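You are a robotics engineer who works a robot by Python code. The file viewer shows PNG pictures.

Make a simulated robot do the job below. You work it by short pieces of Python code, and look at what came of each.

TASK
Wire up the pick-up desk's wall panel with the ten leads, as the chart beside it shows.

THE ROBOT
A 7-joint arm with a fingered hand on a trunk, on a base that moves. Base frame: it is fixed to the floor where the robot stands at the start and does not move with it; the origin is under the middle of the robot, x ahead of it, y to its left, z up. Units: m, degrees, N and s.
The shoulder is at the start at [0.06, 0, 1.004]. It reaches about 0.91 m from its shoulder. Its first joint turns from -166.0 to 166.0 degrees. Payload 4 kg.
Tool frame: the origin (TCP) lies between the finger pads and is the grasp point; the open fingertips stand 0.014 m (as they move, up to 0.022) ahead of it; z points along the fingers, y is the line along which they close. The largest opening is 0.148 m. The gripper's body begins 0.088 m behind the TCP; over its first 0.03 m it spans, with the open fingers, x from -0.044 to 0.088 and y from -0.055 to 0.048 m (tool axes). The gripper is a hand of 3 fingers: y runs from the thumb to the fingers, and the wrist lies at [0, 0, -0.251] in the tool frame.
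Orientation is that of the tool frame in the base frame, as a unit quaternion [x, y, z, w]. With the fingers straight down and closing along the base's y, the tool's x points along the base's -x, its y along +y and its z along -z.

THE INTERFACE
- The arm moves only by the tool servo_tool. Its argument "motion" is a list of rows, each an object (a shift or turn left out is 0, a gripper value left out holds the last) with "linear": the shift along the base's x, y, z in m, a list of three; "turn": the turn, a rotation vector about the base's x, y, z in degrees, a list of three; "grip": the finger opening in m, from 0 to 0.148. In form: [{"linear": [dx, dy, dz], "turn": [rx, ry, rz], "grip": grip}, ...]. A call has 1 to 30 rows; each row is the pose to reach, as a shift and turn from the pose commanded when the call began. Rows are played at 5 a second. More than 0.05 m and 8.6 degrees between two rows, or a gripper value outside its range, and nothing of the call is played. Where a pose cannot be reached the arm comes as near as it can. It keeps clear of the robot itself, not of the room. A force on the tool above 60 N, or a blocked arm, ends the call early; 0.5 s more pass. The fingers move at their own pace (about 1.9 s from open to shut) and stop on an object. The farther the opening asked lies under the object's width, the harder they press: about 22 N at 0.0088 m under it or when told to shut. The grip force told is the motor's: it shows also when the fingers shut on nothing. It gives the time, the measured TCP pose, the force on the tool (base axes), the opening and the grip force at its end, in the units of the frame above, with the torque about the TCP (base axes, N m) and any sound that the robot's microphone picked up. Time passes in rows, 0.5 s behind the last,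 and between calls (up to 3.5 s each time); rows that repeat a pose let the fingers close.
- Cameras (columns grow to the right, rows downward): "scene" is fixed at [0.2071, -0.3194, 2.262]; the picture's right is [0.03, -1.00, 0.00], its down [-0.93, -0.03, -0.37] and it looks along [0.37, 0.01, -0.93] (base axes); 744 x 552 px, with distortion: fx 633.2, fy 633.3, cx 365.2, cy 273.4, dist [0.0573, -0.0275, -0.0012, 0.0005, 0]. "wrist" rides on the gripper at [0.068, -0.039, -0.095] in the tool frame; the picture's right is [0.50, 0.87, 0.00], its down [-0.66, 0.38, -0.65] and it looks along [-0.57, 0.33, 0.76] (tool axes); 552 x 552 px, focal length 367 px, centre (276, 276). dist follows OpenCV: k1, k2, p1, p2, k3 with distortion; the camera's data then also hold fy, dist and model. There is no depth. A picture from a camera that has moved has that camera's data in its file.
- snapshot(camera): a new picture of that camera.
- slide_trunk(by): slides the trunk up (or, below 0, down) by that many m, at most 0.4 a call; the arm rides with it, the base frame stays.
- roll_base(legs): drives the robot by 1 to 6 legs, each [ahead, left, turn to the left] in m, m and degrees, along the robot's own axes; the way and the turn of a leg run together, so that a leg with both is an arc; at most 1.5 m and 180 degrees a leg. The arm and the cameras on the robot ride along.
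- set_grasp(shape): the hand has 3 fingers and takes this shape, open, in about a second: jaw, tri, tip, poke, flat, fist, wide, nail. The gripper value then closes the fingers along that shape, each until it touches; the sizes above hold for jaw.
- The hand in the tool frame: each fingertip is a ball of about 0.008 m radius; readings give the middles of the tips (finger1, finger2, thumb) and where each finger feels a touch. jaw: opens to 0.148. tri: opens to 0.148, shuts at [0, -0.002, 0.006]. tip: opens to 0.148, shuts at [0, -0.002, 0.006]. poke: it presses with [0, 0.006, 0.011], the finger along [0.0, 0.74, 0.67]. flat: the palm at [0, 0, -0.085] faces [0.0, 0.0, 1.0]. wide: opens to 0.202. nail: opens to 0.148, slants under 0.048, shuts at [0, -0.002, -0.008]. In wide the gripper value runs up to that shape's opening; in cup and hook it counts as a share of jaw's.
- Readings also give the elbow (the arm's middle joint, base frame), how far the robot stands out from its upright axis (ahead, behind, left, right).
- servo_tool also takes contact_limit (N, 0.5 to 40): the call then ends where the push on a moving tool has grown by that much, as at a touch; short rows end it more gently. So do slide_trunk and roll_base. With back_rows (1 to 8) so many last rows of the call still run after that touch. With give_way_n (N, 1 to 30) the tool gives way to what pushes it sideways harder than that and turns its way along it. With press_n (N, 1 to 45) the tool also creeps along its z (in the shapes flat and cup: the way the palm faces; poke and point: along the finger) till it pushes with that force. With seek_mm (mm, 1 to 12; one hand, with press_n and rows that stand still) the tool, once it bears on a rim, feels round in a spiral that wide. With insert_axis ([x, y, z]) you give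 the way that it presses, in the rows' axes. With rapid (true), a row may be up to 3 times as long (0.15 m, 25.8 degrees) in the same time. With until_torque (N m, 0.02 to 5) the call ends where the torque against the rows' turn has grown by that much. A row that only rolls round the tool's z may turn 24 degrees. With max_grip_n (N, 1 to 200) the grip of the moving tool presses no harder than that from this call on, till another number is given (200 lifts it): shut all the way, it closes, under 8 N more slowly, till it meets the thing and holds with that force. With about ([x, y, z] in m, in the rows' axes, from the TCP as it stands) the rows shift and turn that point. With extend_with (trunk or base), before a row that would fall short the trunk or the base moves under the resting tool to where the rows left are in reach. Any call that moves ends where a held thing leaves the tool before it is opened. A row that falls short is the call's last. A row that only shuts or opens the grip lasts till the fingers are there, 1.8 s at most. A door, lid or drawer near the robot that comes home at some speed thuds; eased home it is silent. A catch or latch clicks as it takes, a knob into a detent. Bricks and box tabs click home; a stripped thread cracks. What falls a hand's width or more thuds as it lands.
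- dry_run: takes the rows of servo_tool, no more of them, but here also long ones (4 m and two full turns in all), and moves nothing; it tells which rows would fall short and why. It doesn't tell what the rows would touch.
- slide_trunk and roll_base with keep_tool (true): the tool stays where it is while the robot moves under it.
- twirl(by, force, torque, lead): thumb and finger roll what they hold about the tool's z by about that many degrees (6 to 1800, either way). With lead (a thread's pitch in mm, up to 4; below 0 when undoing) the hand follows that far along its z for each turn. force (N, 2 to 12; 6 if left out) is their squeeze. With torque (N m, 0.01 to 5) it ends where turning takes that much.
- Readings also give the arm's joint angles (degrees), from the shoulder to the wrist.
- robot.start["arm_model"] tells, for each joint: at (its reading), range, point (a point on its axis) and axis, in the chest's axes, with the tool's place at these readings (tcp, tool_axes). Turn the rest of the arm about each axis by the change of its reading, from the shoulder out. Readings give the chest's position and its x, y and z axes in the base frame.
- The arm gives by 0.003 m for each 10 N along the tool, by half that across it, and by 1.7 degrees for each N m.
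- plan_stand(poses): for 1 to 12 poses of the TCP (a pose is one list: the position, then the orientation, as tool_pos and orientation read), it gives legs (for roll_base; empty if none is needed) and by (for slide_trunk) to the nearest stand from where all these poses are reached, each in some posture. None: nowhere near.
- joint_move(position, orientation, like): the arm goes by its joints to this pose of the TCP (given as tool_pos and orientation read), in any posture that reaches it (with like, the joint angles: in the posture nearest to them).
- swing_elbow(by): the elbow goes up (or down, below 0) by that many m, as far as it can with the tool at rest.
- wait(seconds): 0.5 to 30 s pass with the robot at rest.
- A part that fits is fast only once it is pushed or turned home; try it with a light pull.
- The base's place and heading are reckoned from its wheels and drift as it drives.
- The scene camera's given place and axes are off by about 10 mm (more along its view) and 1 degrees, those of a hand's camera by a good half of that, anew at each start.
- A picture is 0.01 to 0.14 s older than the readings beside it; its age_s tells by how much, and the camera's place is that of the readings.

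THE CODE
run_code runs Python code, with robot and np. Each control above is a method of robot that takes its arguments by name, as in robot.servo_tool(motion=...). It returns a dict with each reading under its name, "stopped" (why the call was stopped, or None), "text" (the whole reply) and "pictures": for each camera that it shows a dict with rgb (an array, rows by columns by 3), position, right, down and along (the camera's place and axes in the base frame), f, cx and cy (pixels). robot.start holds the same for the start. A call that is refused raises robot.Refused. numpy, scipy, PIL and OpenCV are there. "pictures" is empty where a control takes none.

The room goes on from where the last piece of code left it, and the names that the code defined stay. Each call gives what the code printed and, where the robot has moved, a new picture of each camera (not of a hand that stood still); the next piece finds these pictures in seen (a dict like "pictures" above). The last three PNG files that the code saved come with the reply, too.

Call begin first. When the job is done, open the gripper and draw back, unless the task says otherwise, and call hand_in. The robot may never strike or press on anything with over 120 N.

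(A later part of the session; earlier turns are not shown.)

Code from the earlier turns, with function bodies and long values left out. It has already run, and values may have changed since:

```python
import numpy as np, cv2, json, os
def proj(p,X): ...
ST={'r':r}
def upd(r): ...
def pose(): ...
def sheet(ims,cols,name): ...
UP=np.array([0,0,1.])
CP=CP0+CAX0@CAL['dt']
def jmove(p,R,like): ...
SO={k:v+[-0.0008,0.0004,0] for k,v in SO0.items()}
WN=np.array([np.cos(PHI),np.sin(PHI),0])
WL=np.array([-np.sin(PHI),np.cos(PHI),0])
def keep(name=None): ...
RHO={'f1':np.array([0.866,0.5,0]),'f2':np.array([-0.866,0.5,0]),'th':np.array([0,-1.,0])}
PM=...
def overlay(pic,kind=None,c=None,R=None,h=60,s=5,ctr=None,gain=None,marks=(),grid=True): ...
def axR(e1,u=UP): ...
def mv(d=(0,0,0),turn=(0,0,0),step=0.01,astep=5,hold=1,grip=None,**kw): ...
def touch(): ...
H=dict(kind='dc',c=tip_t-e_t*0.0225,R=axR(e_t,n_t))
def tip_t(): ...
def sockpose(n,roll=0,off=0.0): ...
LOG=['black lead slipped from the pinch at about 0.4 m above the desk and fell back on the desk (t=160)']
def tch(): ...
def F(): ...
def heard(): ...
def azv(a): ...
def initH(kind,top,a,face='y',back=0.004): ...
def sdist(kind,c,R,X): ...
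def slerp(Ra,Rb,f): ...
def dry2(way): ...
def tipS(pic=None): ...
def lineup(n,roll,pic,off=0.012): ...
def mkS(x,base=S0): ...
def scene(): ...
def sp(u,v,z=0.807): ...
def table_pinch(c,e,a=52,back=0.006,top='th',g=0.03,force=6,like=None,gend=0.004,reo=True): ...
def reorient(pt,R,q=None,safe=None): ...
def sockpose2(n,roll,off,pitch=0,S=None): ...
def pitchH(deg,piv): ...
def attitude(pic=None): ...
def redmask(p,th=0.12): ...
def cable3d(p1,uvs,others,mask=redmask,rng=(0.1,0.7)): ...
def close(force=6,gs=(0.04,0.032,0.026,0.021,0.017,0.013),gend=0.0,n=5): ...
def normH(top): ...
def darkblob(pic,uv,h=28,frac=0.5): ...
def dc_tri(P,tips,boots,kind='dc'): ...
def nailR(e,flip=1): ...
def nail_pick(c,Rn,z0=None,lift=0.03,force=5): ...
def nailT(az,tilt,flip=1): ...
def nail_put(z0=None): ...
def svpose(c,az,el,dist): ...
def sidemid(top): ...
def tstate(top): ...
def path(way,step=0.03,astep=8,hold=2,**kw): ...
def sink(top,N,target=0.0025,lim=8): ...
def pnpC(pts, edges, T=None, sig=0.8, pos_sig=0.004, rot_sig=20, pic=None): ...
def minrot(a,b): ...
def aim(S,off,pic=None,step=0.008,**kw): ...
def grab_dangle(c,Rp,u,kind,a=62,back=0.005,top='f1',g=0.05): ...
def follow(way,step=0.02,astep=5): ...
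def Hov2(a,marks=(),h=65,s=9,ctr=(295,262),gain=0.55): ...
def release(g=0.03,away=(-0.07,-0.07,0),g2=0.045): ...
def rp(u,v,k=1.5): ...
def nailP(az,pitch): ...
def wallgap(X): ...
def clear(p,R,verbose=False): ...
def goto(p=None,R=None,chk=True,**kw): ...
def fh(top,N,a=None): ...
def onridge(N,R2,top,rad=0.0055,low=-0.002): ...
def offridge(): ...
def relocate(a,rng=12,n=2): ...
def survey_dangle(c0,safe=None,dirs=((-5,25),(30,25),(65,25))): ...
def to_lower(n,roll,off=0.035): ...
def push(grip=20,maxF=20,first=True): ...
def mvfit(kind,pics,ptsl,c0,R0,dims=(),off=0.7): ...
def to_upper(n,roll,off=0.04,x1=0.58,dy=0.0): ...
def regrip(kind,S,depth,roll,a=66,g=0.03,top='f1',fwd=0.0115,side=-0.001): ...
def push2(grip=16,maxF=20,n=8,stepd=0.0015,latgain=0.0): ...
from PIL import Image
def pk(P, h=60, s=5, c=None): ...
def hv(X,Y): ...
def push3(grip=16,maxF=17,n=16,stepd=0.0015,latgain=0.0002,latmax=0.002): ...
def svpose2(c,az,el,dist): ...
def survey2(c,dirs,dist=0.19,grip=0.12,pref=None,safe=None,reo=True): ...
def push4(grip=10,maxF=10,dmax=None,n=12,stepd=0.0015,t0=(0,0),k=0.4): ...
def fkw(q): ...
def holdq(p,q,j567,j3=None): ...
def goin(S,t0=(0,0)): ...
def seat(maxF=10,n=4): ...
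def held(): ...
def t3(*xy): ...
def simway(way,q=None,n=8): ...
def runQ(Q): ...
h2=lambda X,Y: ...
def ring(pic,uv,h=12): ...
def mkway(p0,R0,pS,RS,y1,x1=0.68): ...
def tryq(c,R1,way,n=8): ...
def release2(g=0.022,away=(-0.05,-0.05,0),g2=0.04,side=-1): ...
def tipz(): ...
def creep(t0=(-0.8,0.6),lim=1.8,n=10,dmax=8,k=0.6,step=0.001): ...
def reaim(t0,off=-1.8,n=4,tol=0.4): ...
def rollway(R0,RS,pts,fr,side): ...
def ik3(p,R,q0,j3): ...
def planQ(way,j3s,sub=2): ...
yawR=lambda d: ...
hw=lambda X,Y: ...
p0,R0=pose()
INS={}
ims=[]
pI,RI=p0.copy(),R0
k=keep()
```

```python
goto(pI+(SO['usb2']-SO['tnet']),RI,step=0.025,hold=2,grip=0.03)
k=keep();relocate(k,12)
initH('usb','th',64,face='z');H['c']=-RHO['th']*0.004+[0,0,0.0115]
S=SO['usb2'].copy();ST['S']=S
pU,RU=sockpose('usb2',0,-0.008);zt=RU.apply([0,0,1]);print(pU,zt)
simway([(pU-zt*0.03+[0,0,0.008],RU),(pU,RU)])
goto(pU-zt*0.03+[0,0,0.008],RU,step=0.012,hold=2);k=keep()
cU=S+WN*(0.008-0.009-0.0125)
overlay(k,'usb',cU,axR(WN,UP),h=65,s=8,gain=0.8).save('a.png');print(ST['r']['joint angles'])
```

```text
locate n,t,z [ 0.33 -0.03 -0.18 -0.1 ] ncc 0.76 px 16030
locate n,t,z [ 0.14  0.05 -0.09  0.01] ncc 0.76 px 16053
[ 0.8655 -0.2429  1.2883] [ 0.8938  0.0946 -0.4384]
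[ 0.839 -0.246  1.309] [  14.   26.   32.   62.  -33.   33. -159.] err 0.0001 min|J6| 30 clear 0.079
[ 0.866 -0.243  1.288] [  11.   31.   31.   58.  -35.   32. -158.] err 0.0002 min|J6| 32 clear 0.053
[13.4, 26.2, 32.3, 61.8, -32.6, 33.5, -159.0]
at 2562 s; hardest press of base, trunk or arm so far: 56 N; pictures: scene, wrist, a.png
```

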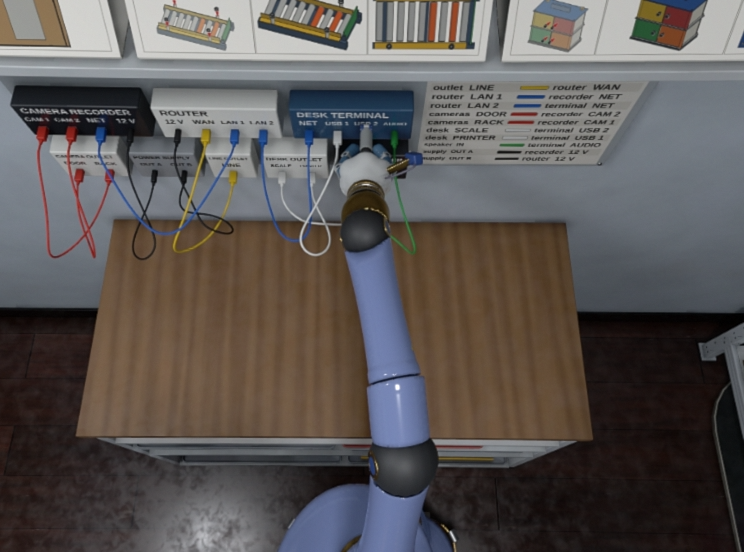

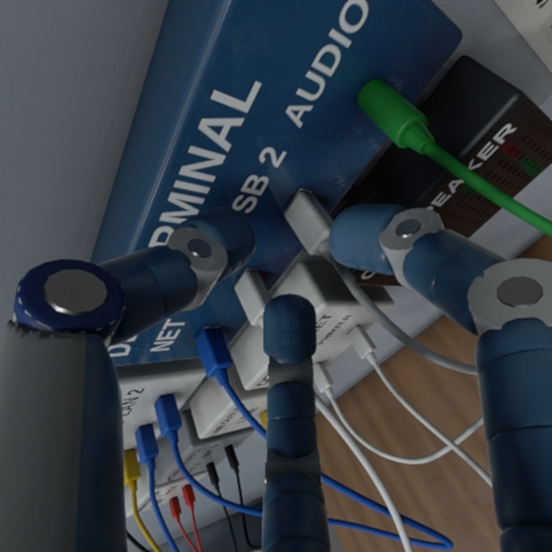

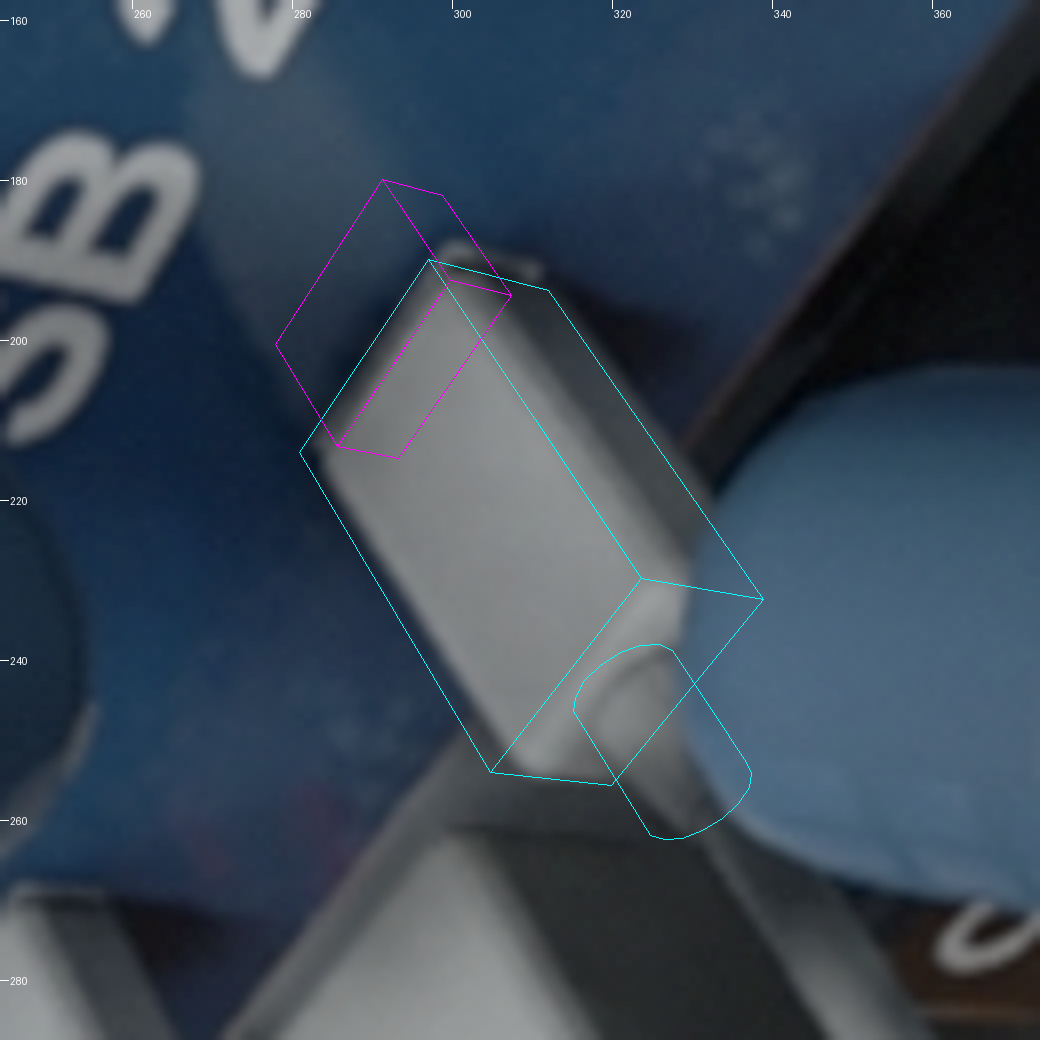

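```python
S=SO['usb2']-UP*0.001;ST['S']=S
pU=S+WN*0.0072-RU.apply(tip_t())
k=keep();r=mv(pU-k['tp'],step=0.004,contact_limit=3,hold=2);print(r['stopped']);k=keep();print(tipS(k));touch()
close(8);b=keep();print([(H['R'].inv().apply(t-H['c'])*1000).round(1).tolist() for t in tch()],F())
sheet([Hov2(k,ctr=(285,255),h=60,s=7,gain=0.7),Hov2(b,ctr=(285,255),h=60,s=7,gain=0.7)],2,'a.png')
```

```text
None
[5.5069 0.1139 0.3992]
tips [[0.0196, 0.0103, 0.0066], [-0.0193, 0.0113, 0.0052], [0.0001, -0.0224, 0.0064]] touch [None, None, [-0.0005, -0.0221, 0.0149]] gap 0.0289 gf 0.0 F [-3.7, 0.1, 1.6] [-1.33, -0.39, 0.67] stop None
tips [[0.0132, 0.0053, 0.0035], [-0.0139, 0.006, 0.0027], [0.0002, -0.0121, 0.0034]] touch [[0.0064, 0.0055, 0.0046], [-0.0083, 0.0064, 0.0034], None] gap 0.0222 gf 8.0 F [-0.6, -1.1, -1.3] [-0.9, -0.04, -1.0] stop None
[[-6.9, -6.4, 1.7], [-8.3, 8.3, 1.4]] [-0.9  0.1 -1. ]
at 2582 s; hardest press of base, trunk or arm so far: 56 N; pictures: scene, wrist, a.png
```

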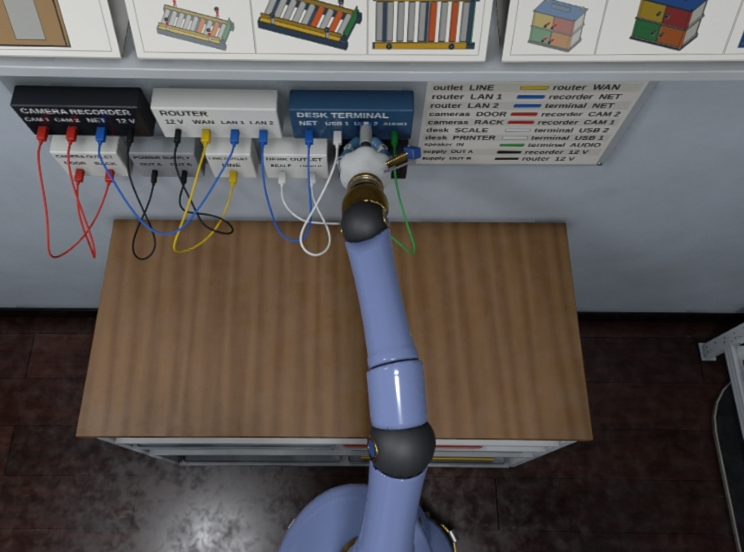

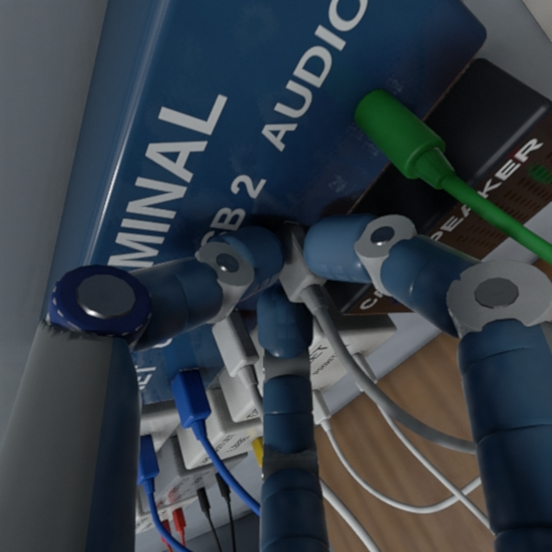

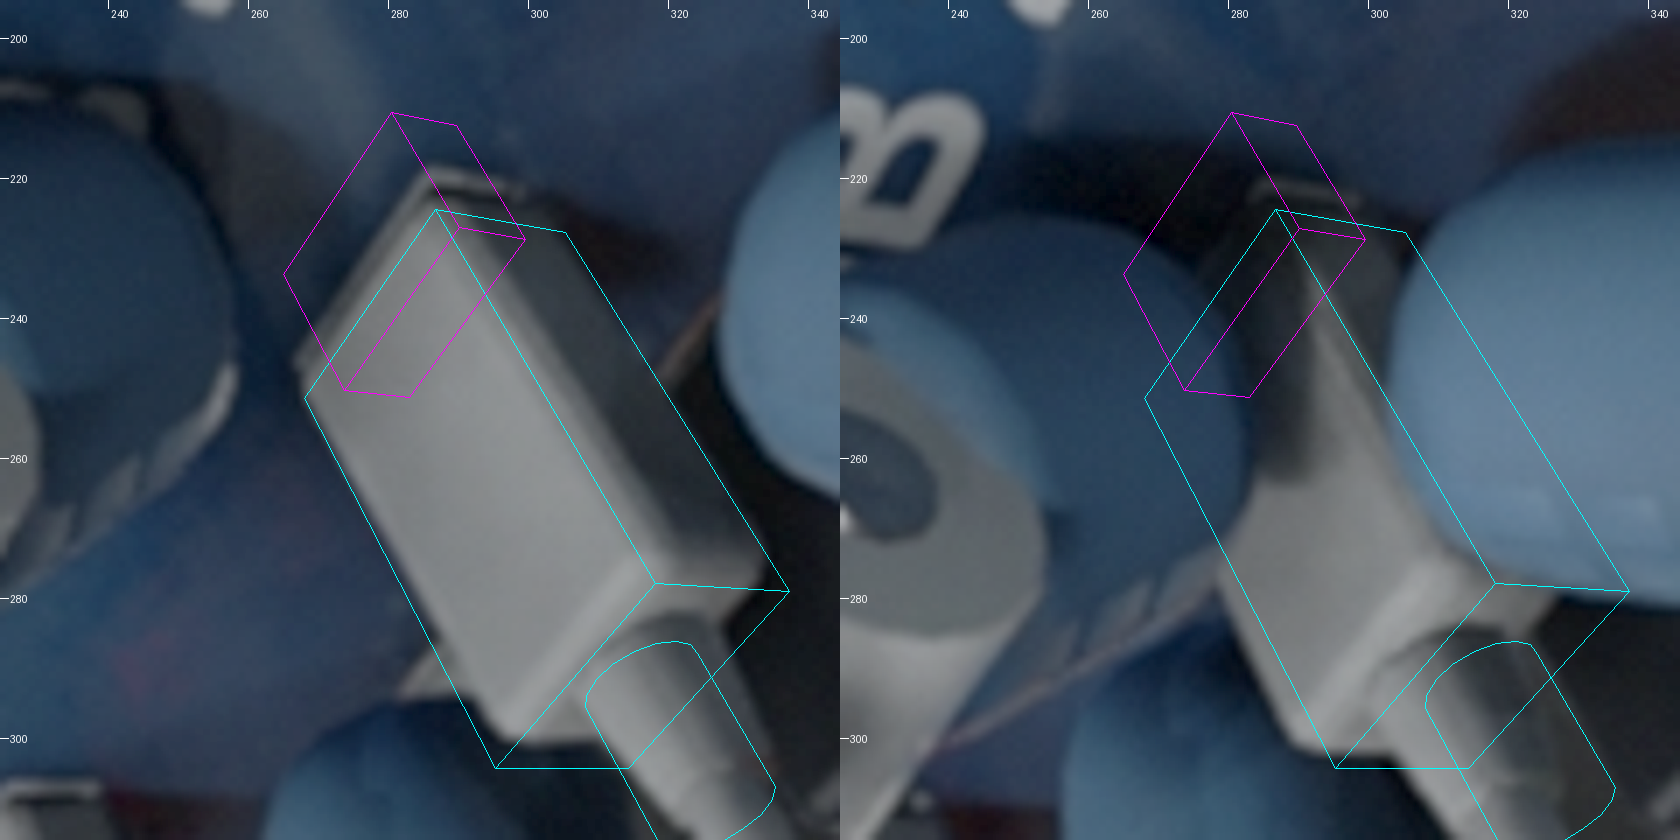

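```python
LOG.append('thumb touched terminal face ~4 N when regripping usb2')
upd(robot.servo_tool(motion=[{'grip':0.0}]*3,max_grip_n=14))
for i in range(6):
    mv(WN*0.0012,hold=1);b=keep();print(tipS(b).round(1),F(),heard(),ST['r'].get('touch'))
    if F()[0]<-10.5: break
mv(WN*min(-0.001,F()[0]*0.0003),step=0.0025,hold=1);print('eased',F())
upd(robot.servo_tool(motion=[{'grip':g,'linear':[float(x) for x in -WN*0.001*i]} for g,i in ((0.025,0),(0.026,1),(0.026,3),(0.026,6),(0.026,8))],max_grip_n=200));print('open',F(),ST['r'].get('touch'))
mv(-WN*0.025+UP*0.015,step=0.008,grip=0.03)
goto(pI+(SO['usb2']-SO['tnet'])+WN*0.02,RI,step=0.012,hold=2);k=keep()
sheet([overlay(x,ctr=proj(x,SO[n]-WN*0.008),h=35,s=9,gain=0.8) for x,n in ((INS['usb1'],'usb1'),(INS['usb2'],'usb2'),(k,'usb2'))],3,'a.png')
```

```text
[ 6.3 -0.4  0.2] [-2.8  0.7 -0.5] [] [[0.0079, 0.0039, 0.0028], [-0.0075, 0.0042, 0.0025], [0.0012, -0.0023, 0.0034]]
[ 6.8 -0.1  1.1] [-4.3 -0.4  0. ] [] [[0.0087, 0.0042, 0.0033], [-0.0069, 0.0033, 0.0027], [-0.0003, -0.0008, 0.0025]]
[ 7.6 -0.1  1.4] [-6.7  0.3  0.6] [] [[0.0089, 0.004, 0.003], [-0.0073, 0.0035, 0.0033], [0.0005, 0.0, 0.0036]]
[7.2 0.4 1.1] [-8.9 -0.8  0.4] [] [[0.008, 0.0034, 0.0028], [-0.0075, 0.0041, 0.003], [-0.0001, 0.0, 0.0018]]
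[ 8.  -0.7  1.5] [-11.4  -1.2  -1.5] [] [[0.0075, 0.0032, 0.0025], [-0.0074, 0.0047, 0.0031], [0.0001, 0.0, 0.0022]]
eased [-4.9 -0.6 -1.9]
open [ 0.6  0.5 -0.4] None
at 2594 s; hardest press of base, trunk or arm so far: 56 N; pictures: scene, wrist, a.png
```

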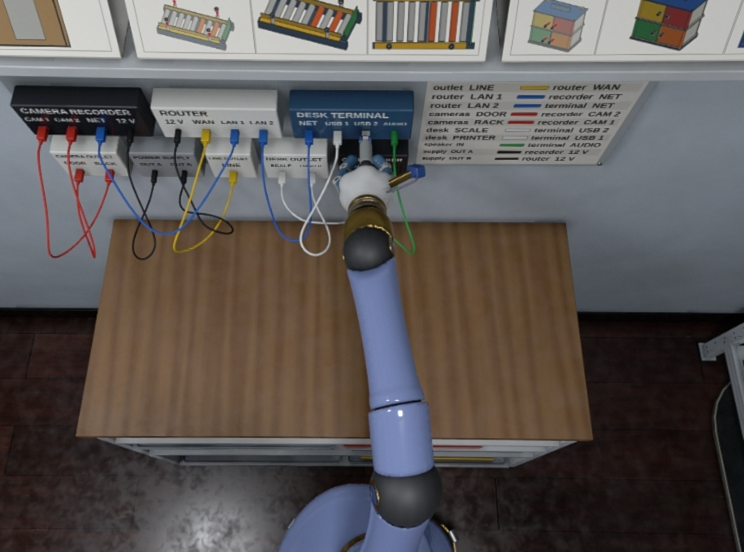

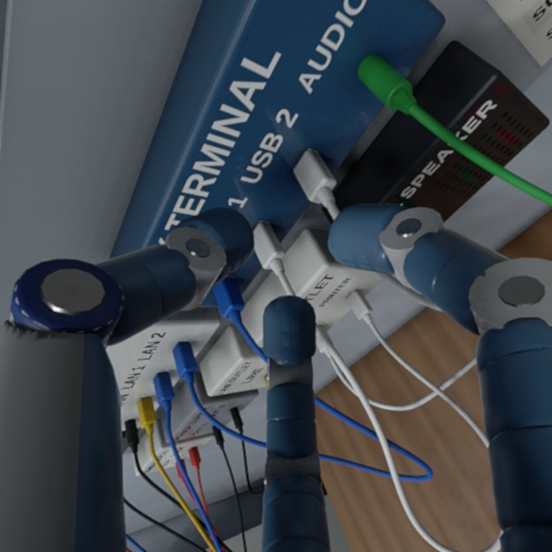

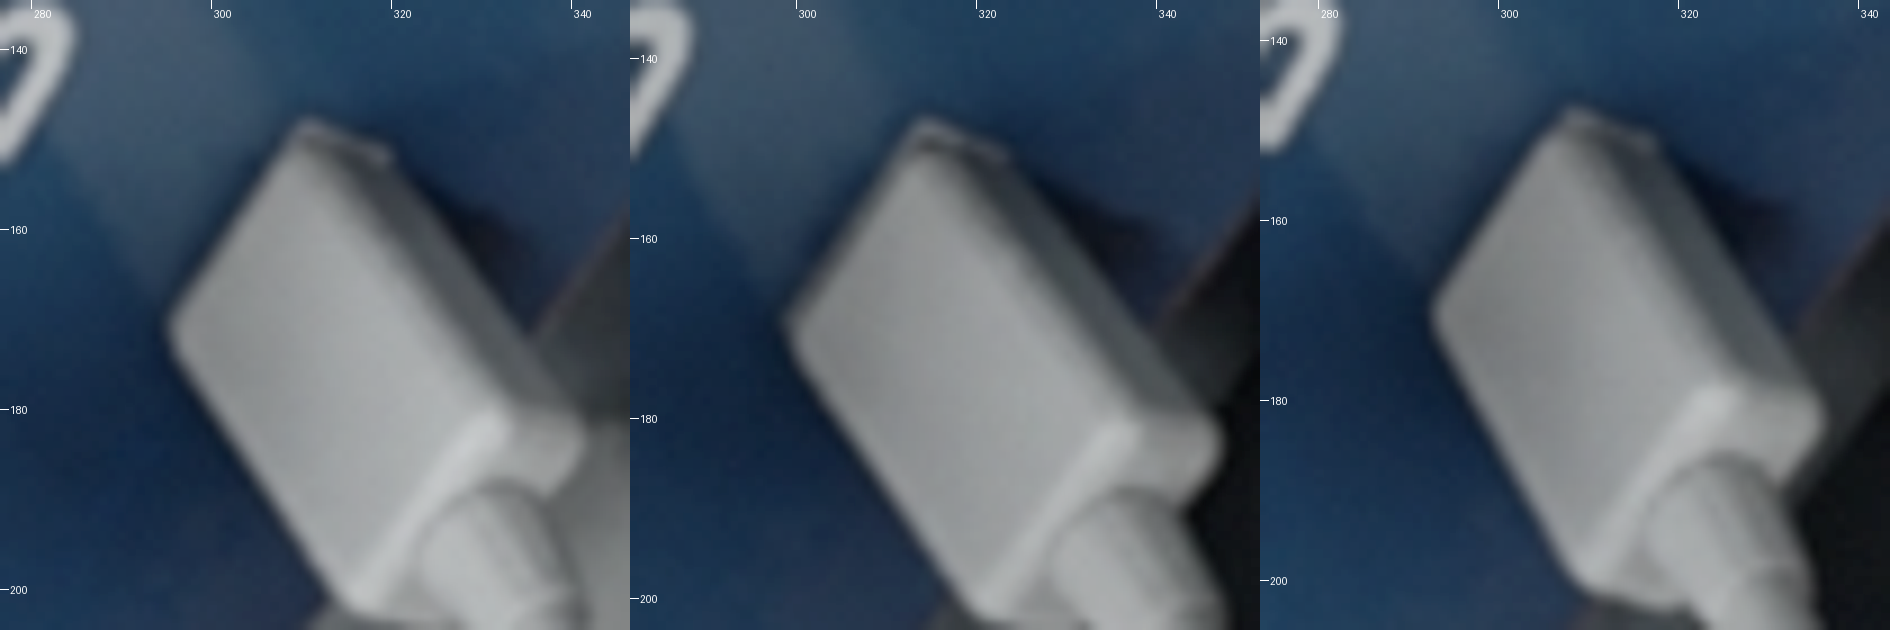

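```python
goto(pose()[0]+[-0.14,0.02,0.03],step=0.025,grip=0.08)
print(ST['r']['joint angles'])
def look(tg,az,el,dist): return svpose2(np.array(tg),az,el,dist)
p,R=look(SO['printer'],5,42,0.33);q=ik3(p,R,[0,10,0,90,0,20,100],0)[0]
qa=np.array(ST['r']['joint angles']);X=np.array([fkw(qa+(q-qa)*t)[0] for t in np.linspace(0,1,11)])
print(p,R.apply([0,0,1]),q,X.max(0),X.min(0),p+R.apply(CP))
p,R=svpose(SO['printer'],5,50,0.30);print(p,R.apply([0,0,1]),p+R.apply(CP),p+R.apply([0,0,-0.251]))
```

```text
[19.5, -7.5, 27.7, 91.6, -2.2, 30.5, -173.7]
[ 0.7195 -0.1496  1.2734] [ 0.9959  0.0893 -0.0153] [-24.1032   6.8683   0.     110.9476  41.121  -33.9584  84.1195] [ 0.7207 -0.1409  1.3615] [ 0.6617 -0.23    1.2734] [ 0.6315 -0.1518  1.3554]
[ 0.7618 -0.135   1.2737] [-0.0194 -0.0038 -0.9998] [ 0.6837 -0.1473  1.3644] [ 0.7667 -0.134   1.5246]
at 2595 s; hardest press of base, trunk or arm so far: 56 N; pictures: scene, wrist
```

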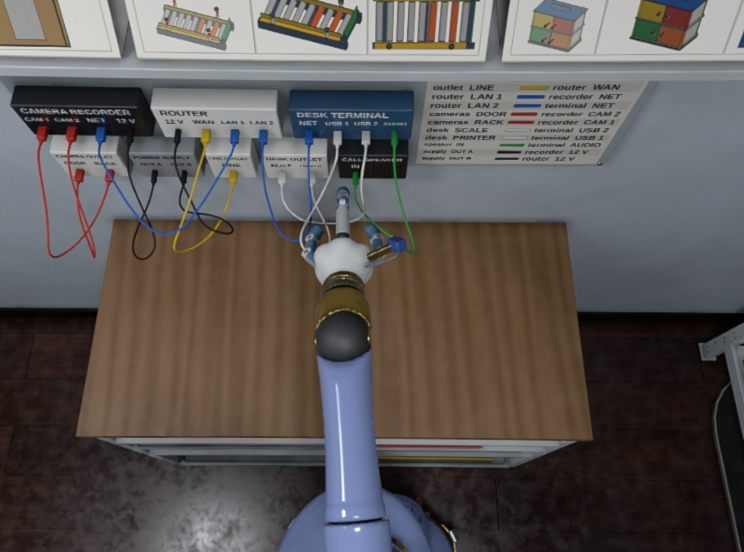

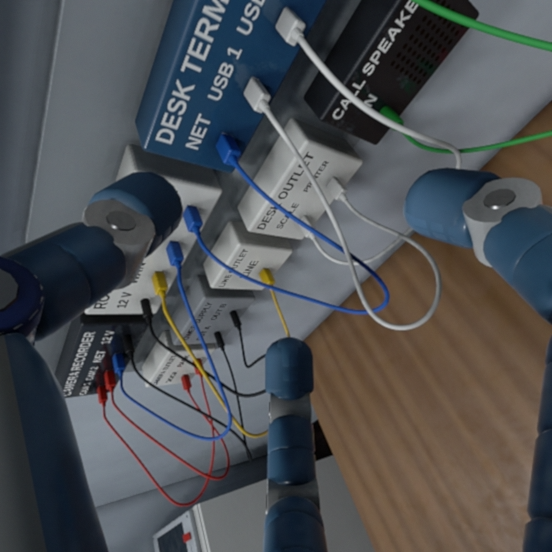

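```python
goto(pose()[0]+[-0.02,0.03,0.01],step=0.025,grip=0.04)
r=upd(robot.roll_base(legs=[[0,0.30,0]]));print(r['robot x, y, heading'],r['stopped'],pose()[0])
k=keep();relocate(k,12)
for n,ex in (('r12',0),('rnet',0),('cam2',0),('cam1',0),('x',0.06)):
    pt=pI+(SO['cam1' if n=='x' else n]-SO['tnet'])+WN*0.012+WL*ex+[0,0,0.006]
    if n=='x' and 'every row' not in dry2([(pt,RI)]): print('skip');break
    goto(pt,RI,step=0.025,hold=2,soft=True);INS[n]=keep()
print(ST['r']['joint angles'],F())
sheet([overlay(INS[n],ctr=proj(INS[n],SO[n]-WN*0.008),h=40,s=6,gain=0.6) for n in ('r12','rnet','cam2','cam1')],4,'a.png')
ims=[]
for n in ('door','rack','outa','outb','line','scale','printer','spk'):
    best=min(INS,key=lambda m:np.linalg.norm(proj(INS[m],SO[n])-[460,130]));uv=proj(INS[best],SO[n]-WN*0.008);print(n,best,uv.round(0))
    ims.append(overlay(INS[best],ctr=uv,h=34,s=7,gain=0.7))
sheet(ims,4,'b.png')
```

```text
[0.0534, -0.0422, 2.9] None [0.627  0.1083 1.3721]
locate n,t,z [-1.6   1.62  1.48  0.22] ncc 0.79 px 15990
locate n,t,z [-0.26 -0.01 -0.02 -0.  ] ncc 0.8 px 16210
skip
[-25.6, 37.2, 34.0, 39.2, -66.2, 59.9, -131.3] [ 0.4 -0.1  0. ]
door cam1 [451. 202.]
rack cam1 [520. 136.]
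outa rnet [500. 158.]
outb r12 [511. 143.]
line ro12 [480. 182.]
scale lan1 [529. 141.]
printer lan2 [542. 126.]
spk usb1 [480. 184.]
at 2604 s; hardest press of base, trunk or arm so far: 56 N; pictures: scene, wrist, a.png, b.png
```

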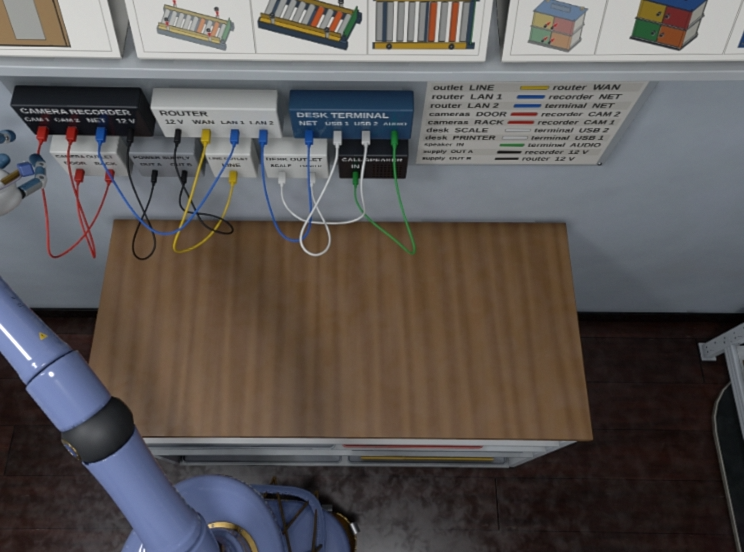

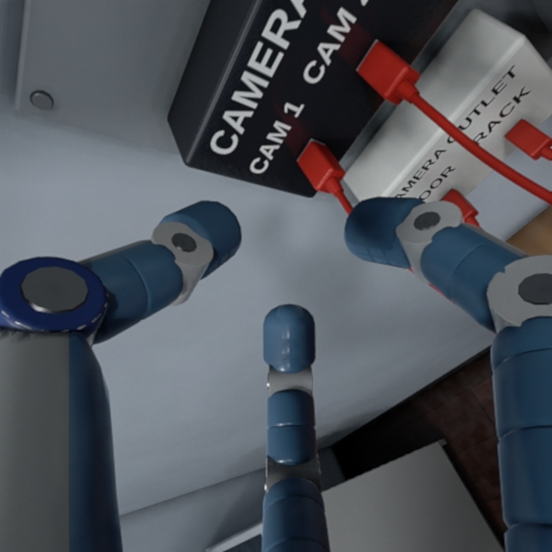

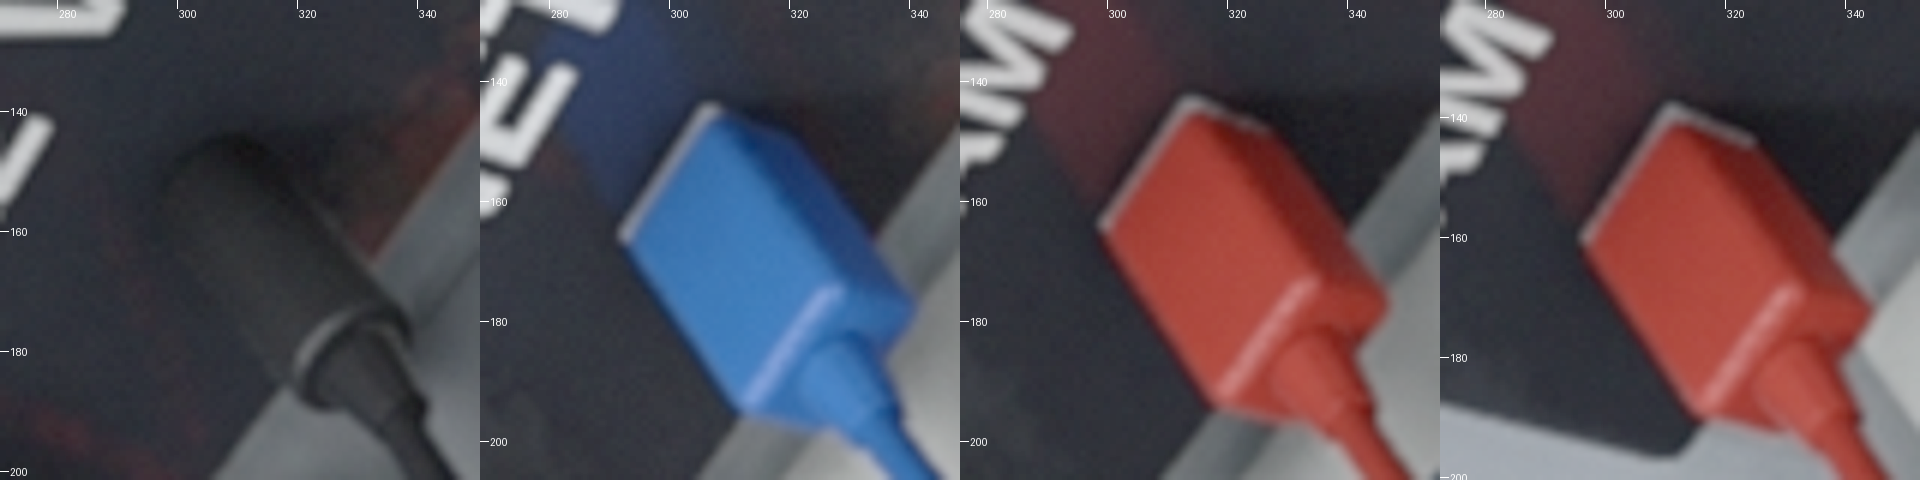

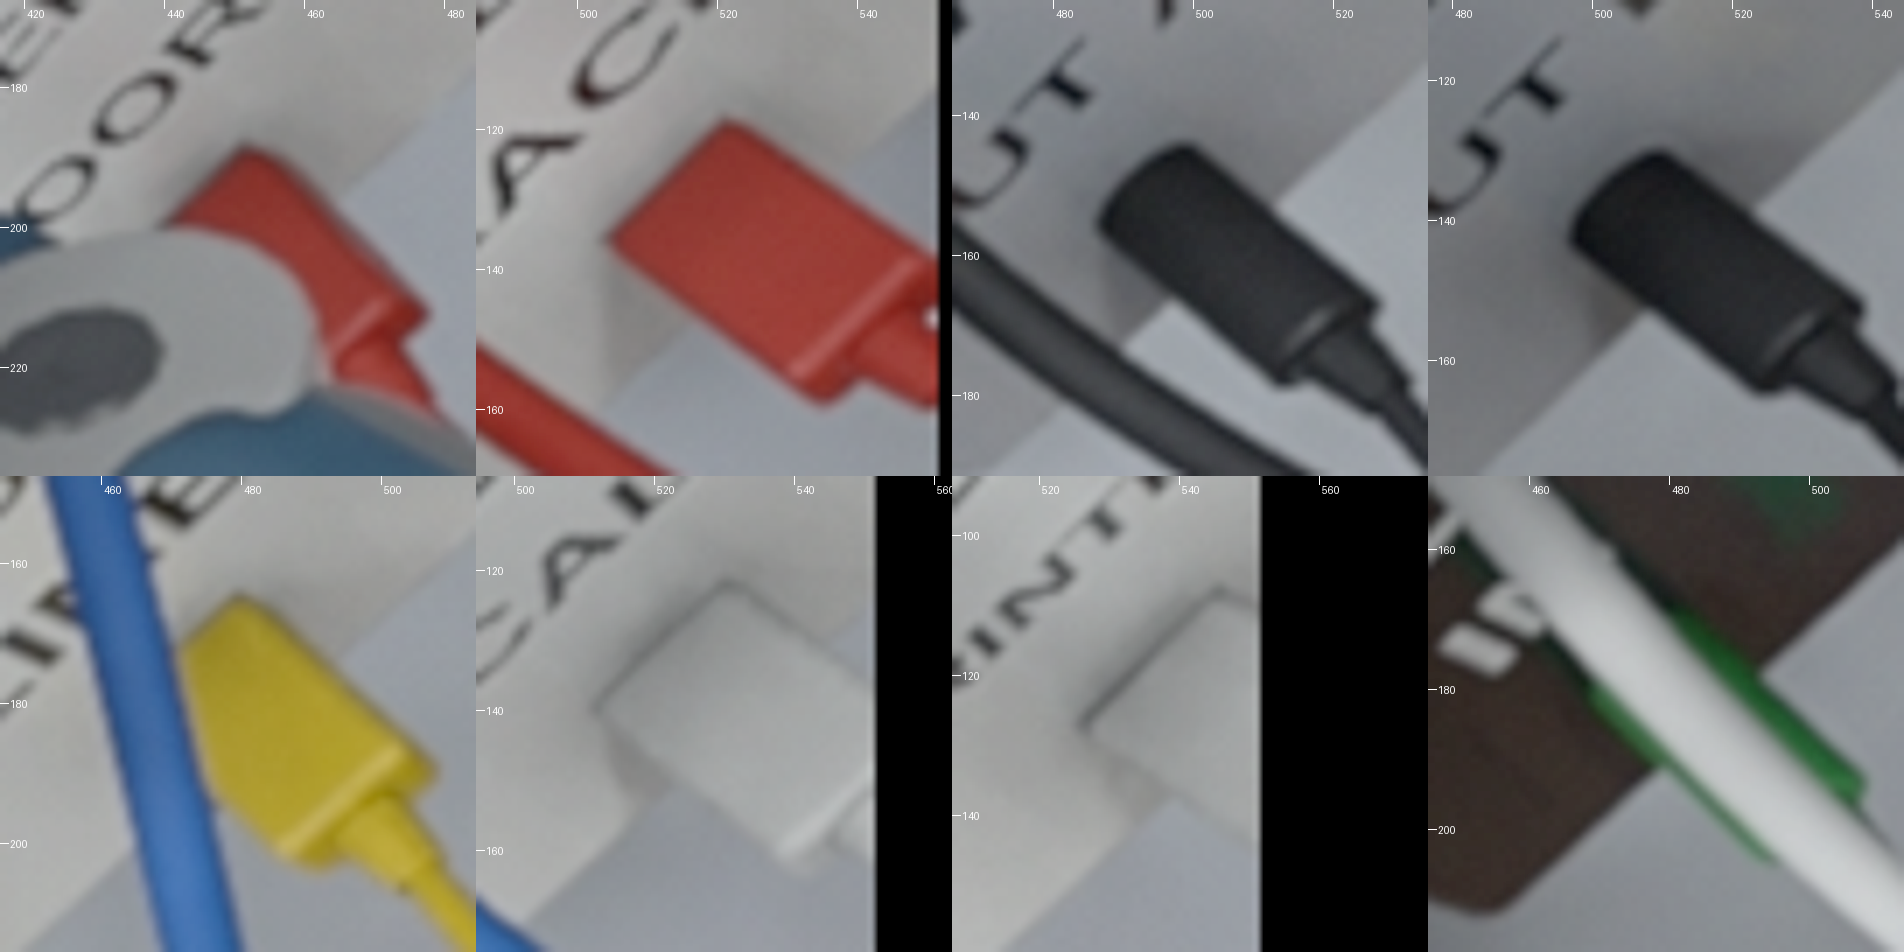

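```python
goto([0.60,0.22,1.38],step=0.025)
ims=[]
for n,m in (('spk','tnet'),('spk','usb2'),('printer','tnet'),('printer','audio'),('printer','lan2'),('scale','lan2'),('scale','lan1'),('door','cam2')):
    ims.append(overlay(INS[m],ctr=proj(INS[m],SO[n]-WN*0.008),h=30,s=8,gain=0.9))
sheet(ims,4,'b.png')
p,R=svpose(np.array([0.50,-0.04,1.0]),0,35,0.19);q2=ik3(p,R,[0,10,0,100,0,70,-60],0)[0]
goto([0.52,0.12,1.30],step=0.025)
qa=np.array(ST['r']['joint angles']);X=np.array([fkw(qa+(q2-qa)*t)[0] for t in np.linspace(0,1,11)]);print(X.max(0),X.min(0),qa,q2)
if X[:,0].max()<0.6: r=jmove(p,R,q2);print(r['joint angles'],r['stopped'])
upd(robot.servo_tool(motion=[{'grip':0.12}]*3,max_grip_n=200))
sc=scene();Image.fromarray(sc['rgb'][70:280,0:660]).resize((1980,630),Image.LANCZOS).save('a.png')
```

```text
[0.5261 0.1204 1.2982] [ 0.4439 -0.0346  1.0418] [  -4.9  -25.9   18.3  117.1  -25.7   28.1 -142.4] [  1.4043 -12.4289   0.     129.7357  -0.6633  48.8161 -58.3398]
[3.3, -12.4, 1.4, 129.9, -0.1, 48.7, -58.8] None
at 2612 s; hardest press of base, trunk or arm so far: 56 N; pictures: scene, wrist, b.png, a.png
```

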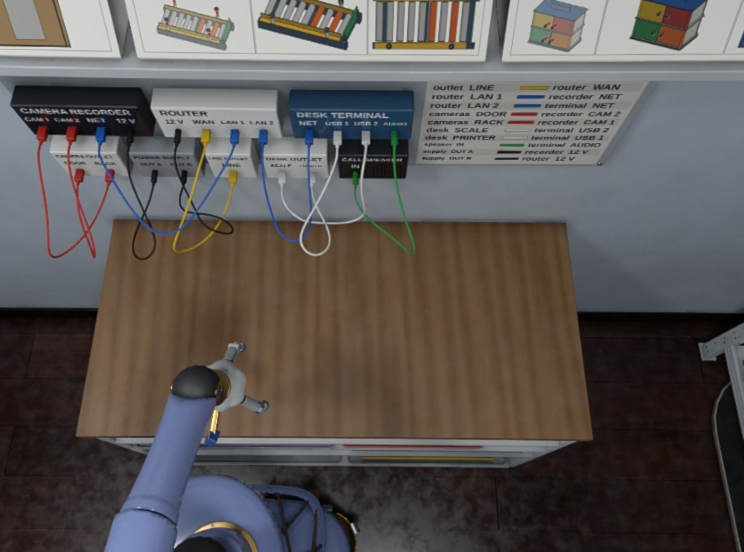

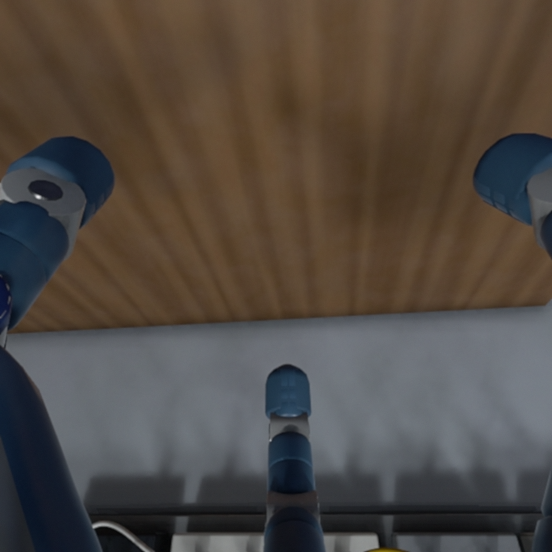

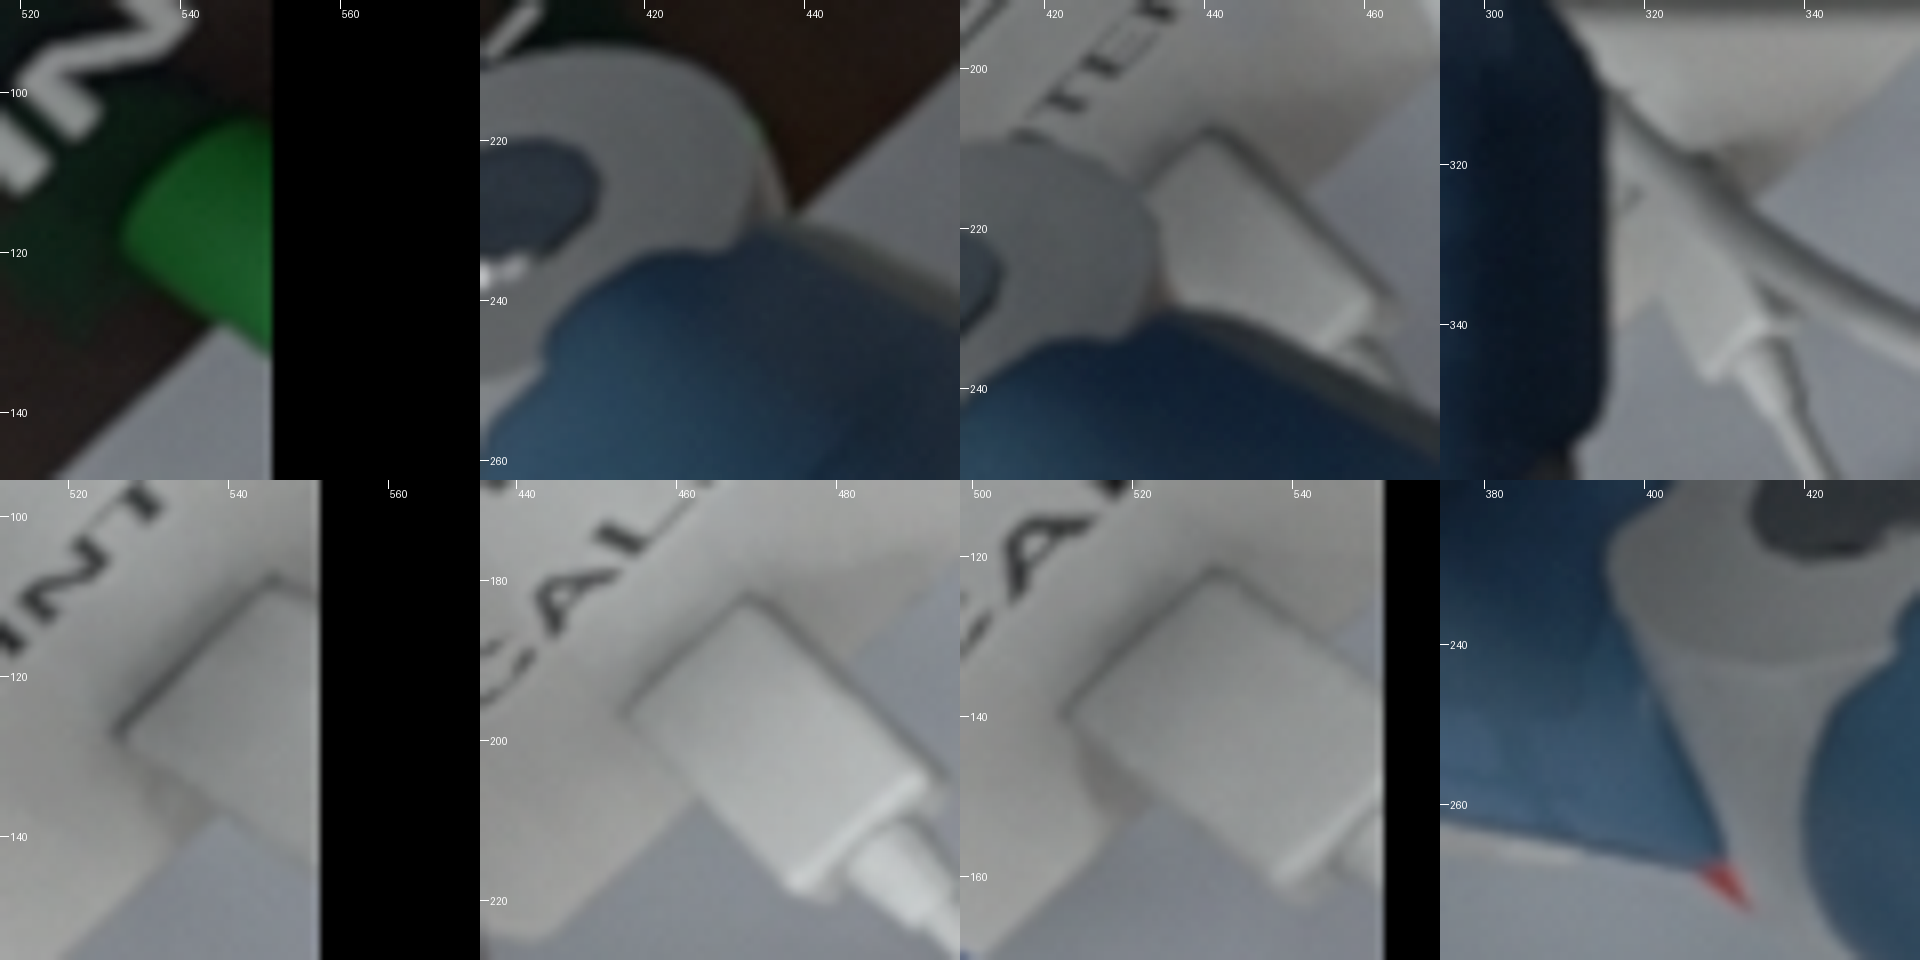

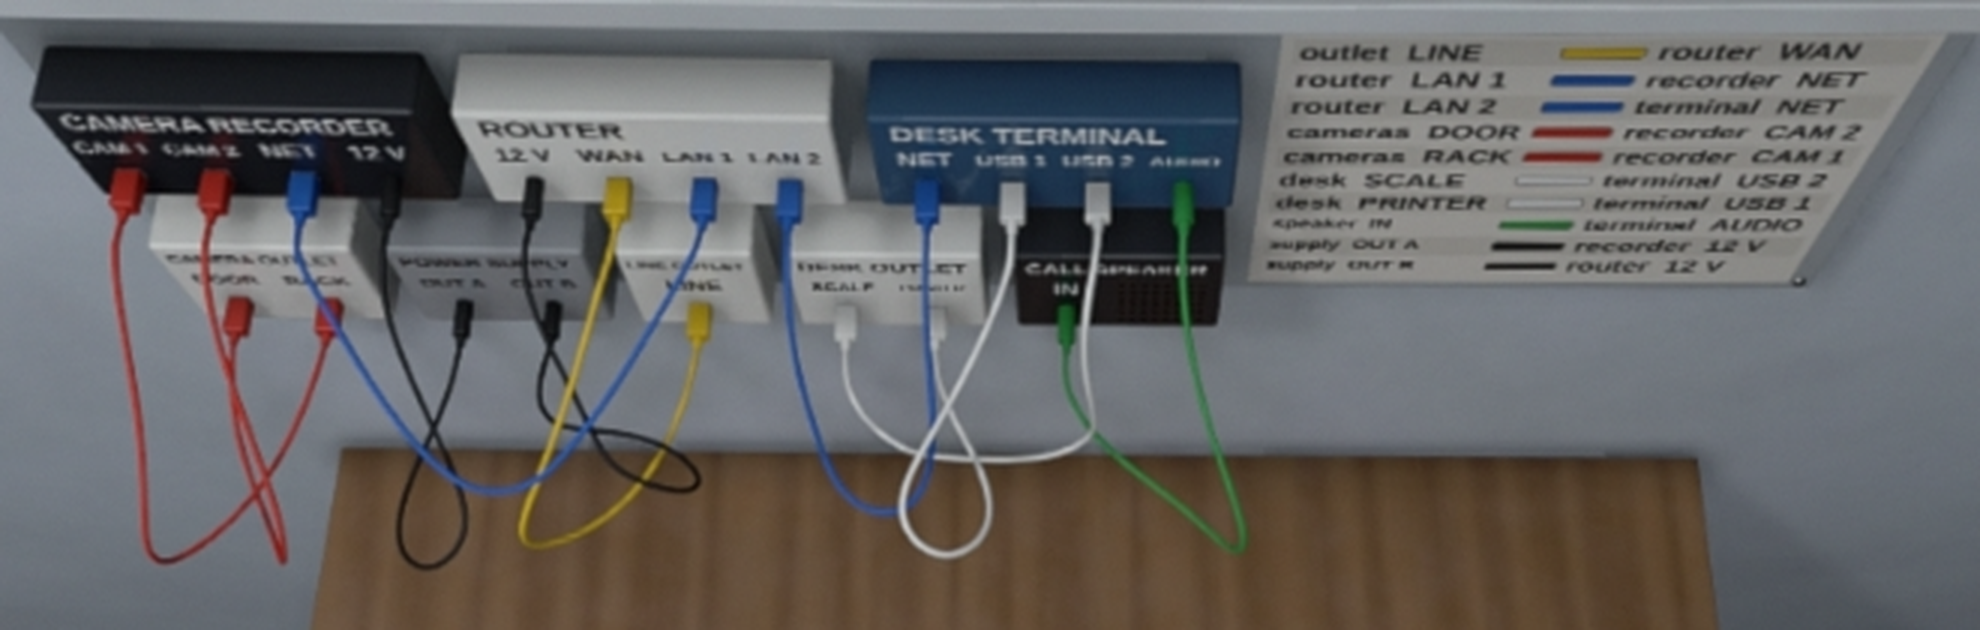

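```python
s0=scene()['rgb'].astype(float)
r=upd(robot.wait(seconds=8));print(heard(),r['finger_gap'],r.get('touch'),pose()[0])
s1=scene()['rgb'].astype(float)
d=np.abs(cv2.GaussianBlur(s1-s0,(5,5),1)).max(2)[70:280,0:440];print('largest change in the panel picture',d.max().round(1))
for l in LOG: print('-',l)
Image.fromarray(s1[70:280,0:660].astype(np.uint8)).resize((1980,630),Image.LANCZOS).save('a.png')
```

```text
[] 0.1188 None [ 0.4431 -0.0358  1.0422]
largest change in the panel picture 2.1
- black lead slipped from the pinch at about 0.4 m above the desk and fell back on the desk (t=160)
- second black plug slipped from pinch, 1 cm above desk
- black lead slid off the left desk edge and fell on the floor when I released it overhanging (t=195); must be fetched
- black lead slipped again at z=1.2 and fell on the desk (t=238)
- black lead slipped at OUT B and fell on the desk (t=268)
- thumb tip pressed recorder face ~10 N on opening at CAM2 (t=798)
- wrist bumped the wall (56 N) while lifting the floor lead, my wrong pitch direction (t=1170)
- floor lead fetched and laid on the desk (t=1225)
- fingers slid off white plug at USB1 and pressed the terminal face ~10-15 N (t=1439); plug stayed in
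- green plug slipped from the pinch 2 cm above the desk (t=1745)
- blue1 nose caught on LAN1 rim at first try, pressed face ~16 N
- thumb touched terminal face ~4 N when regripping usb2
at 2620 s; hardest press of base, trunk or arm so far: 56 N; pictures: scene, wrist, a.png
```

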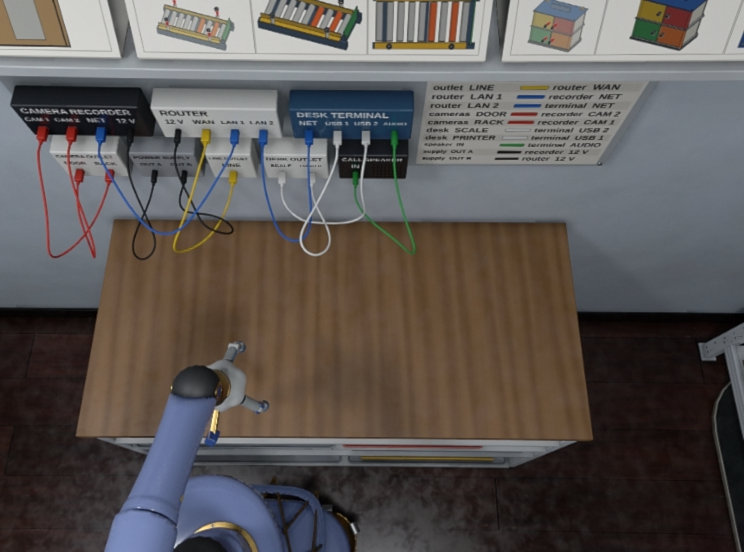

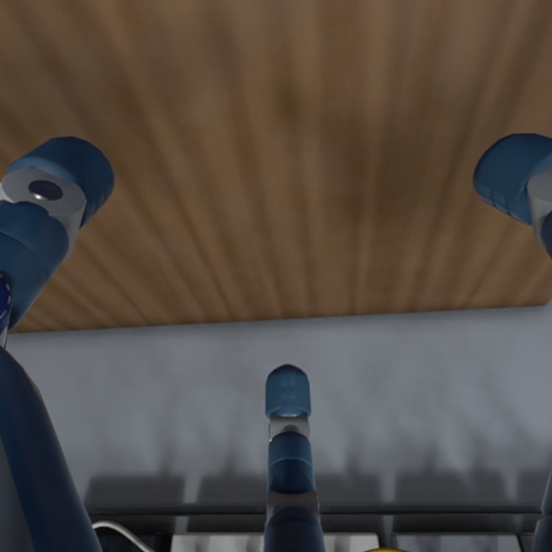

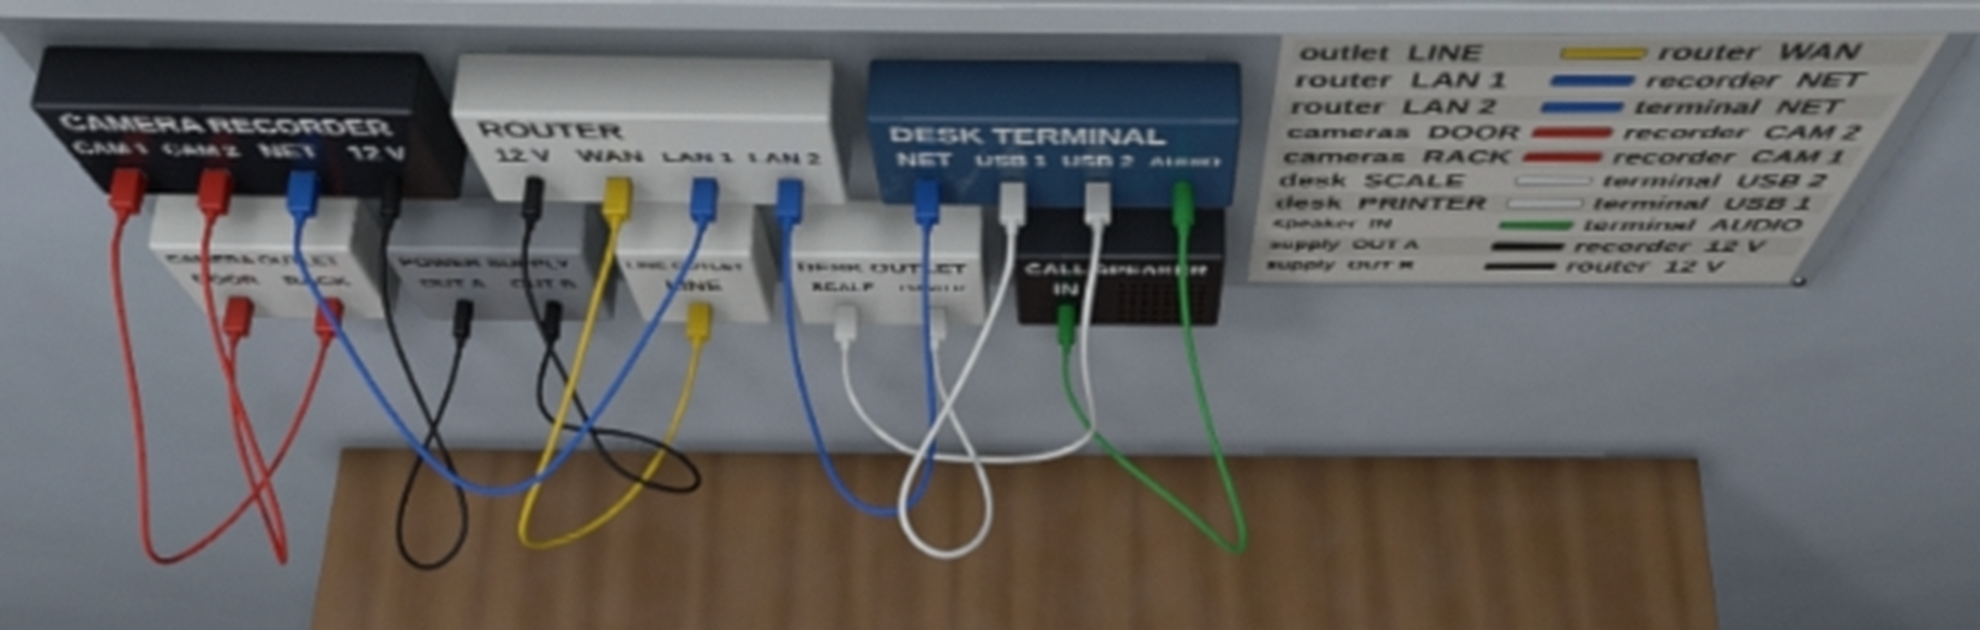

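Request:
hand_in()

```text
Handed in.
```

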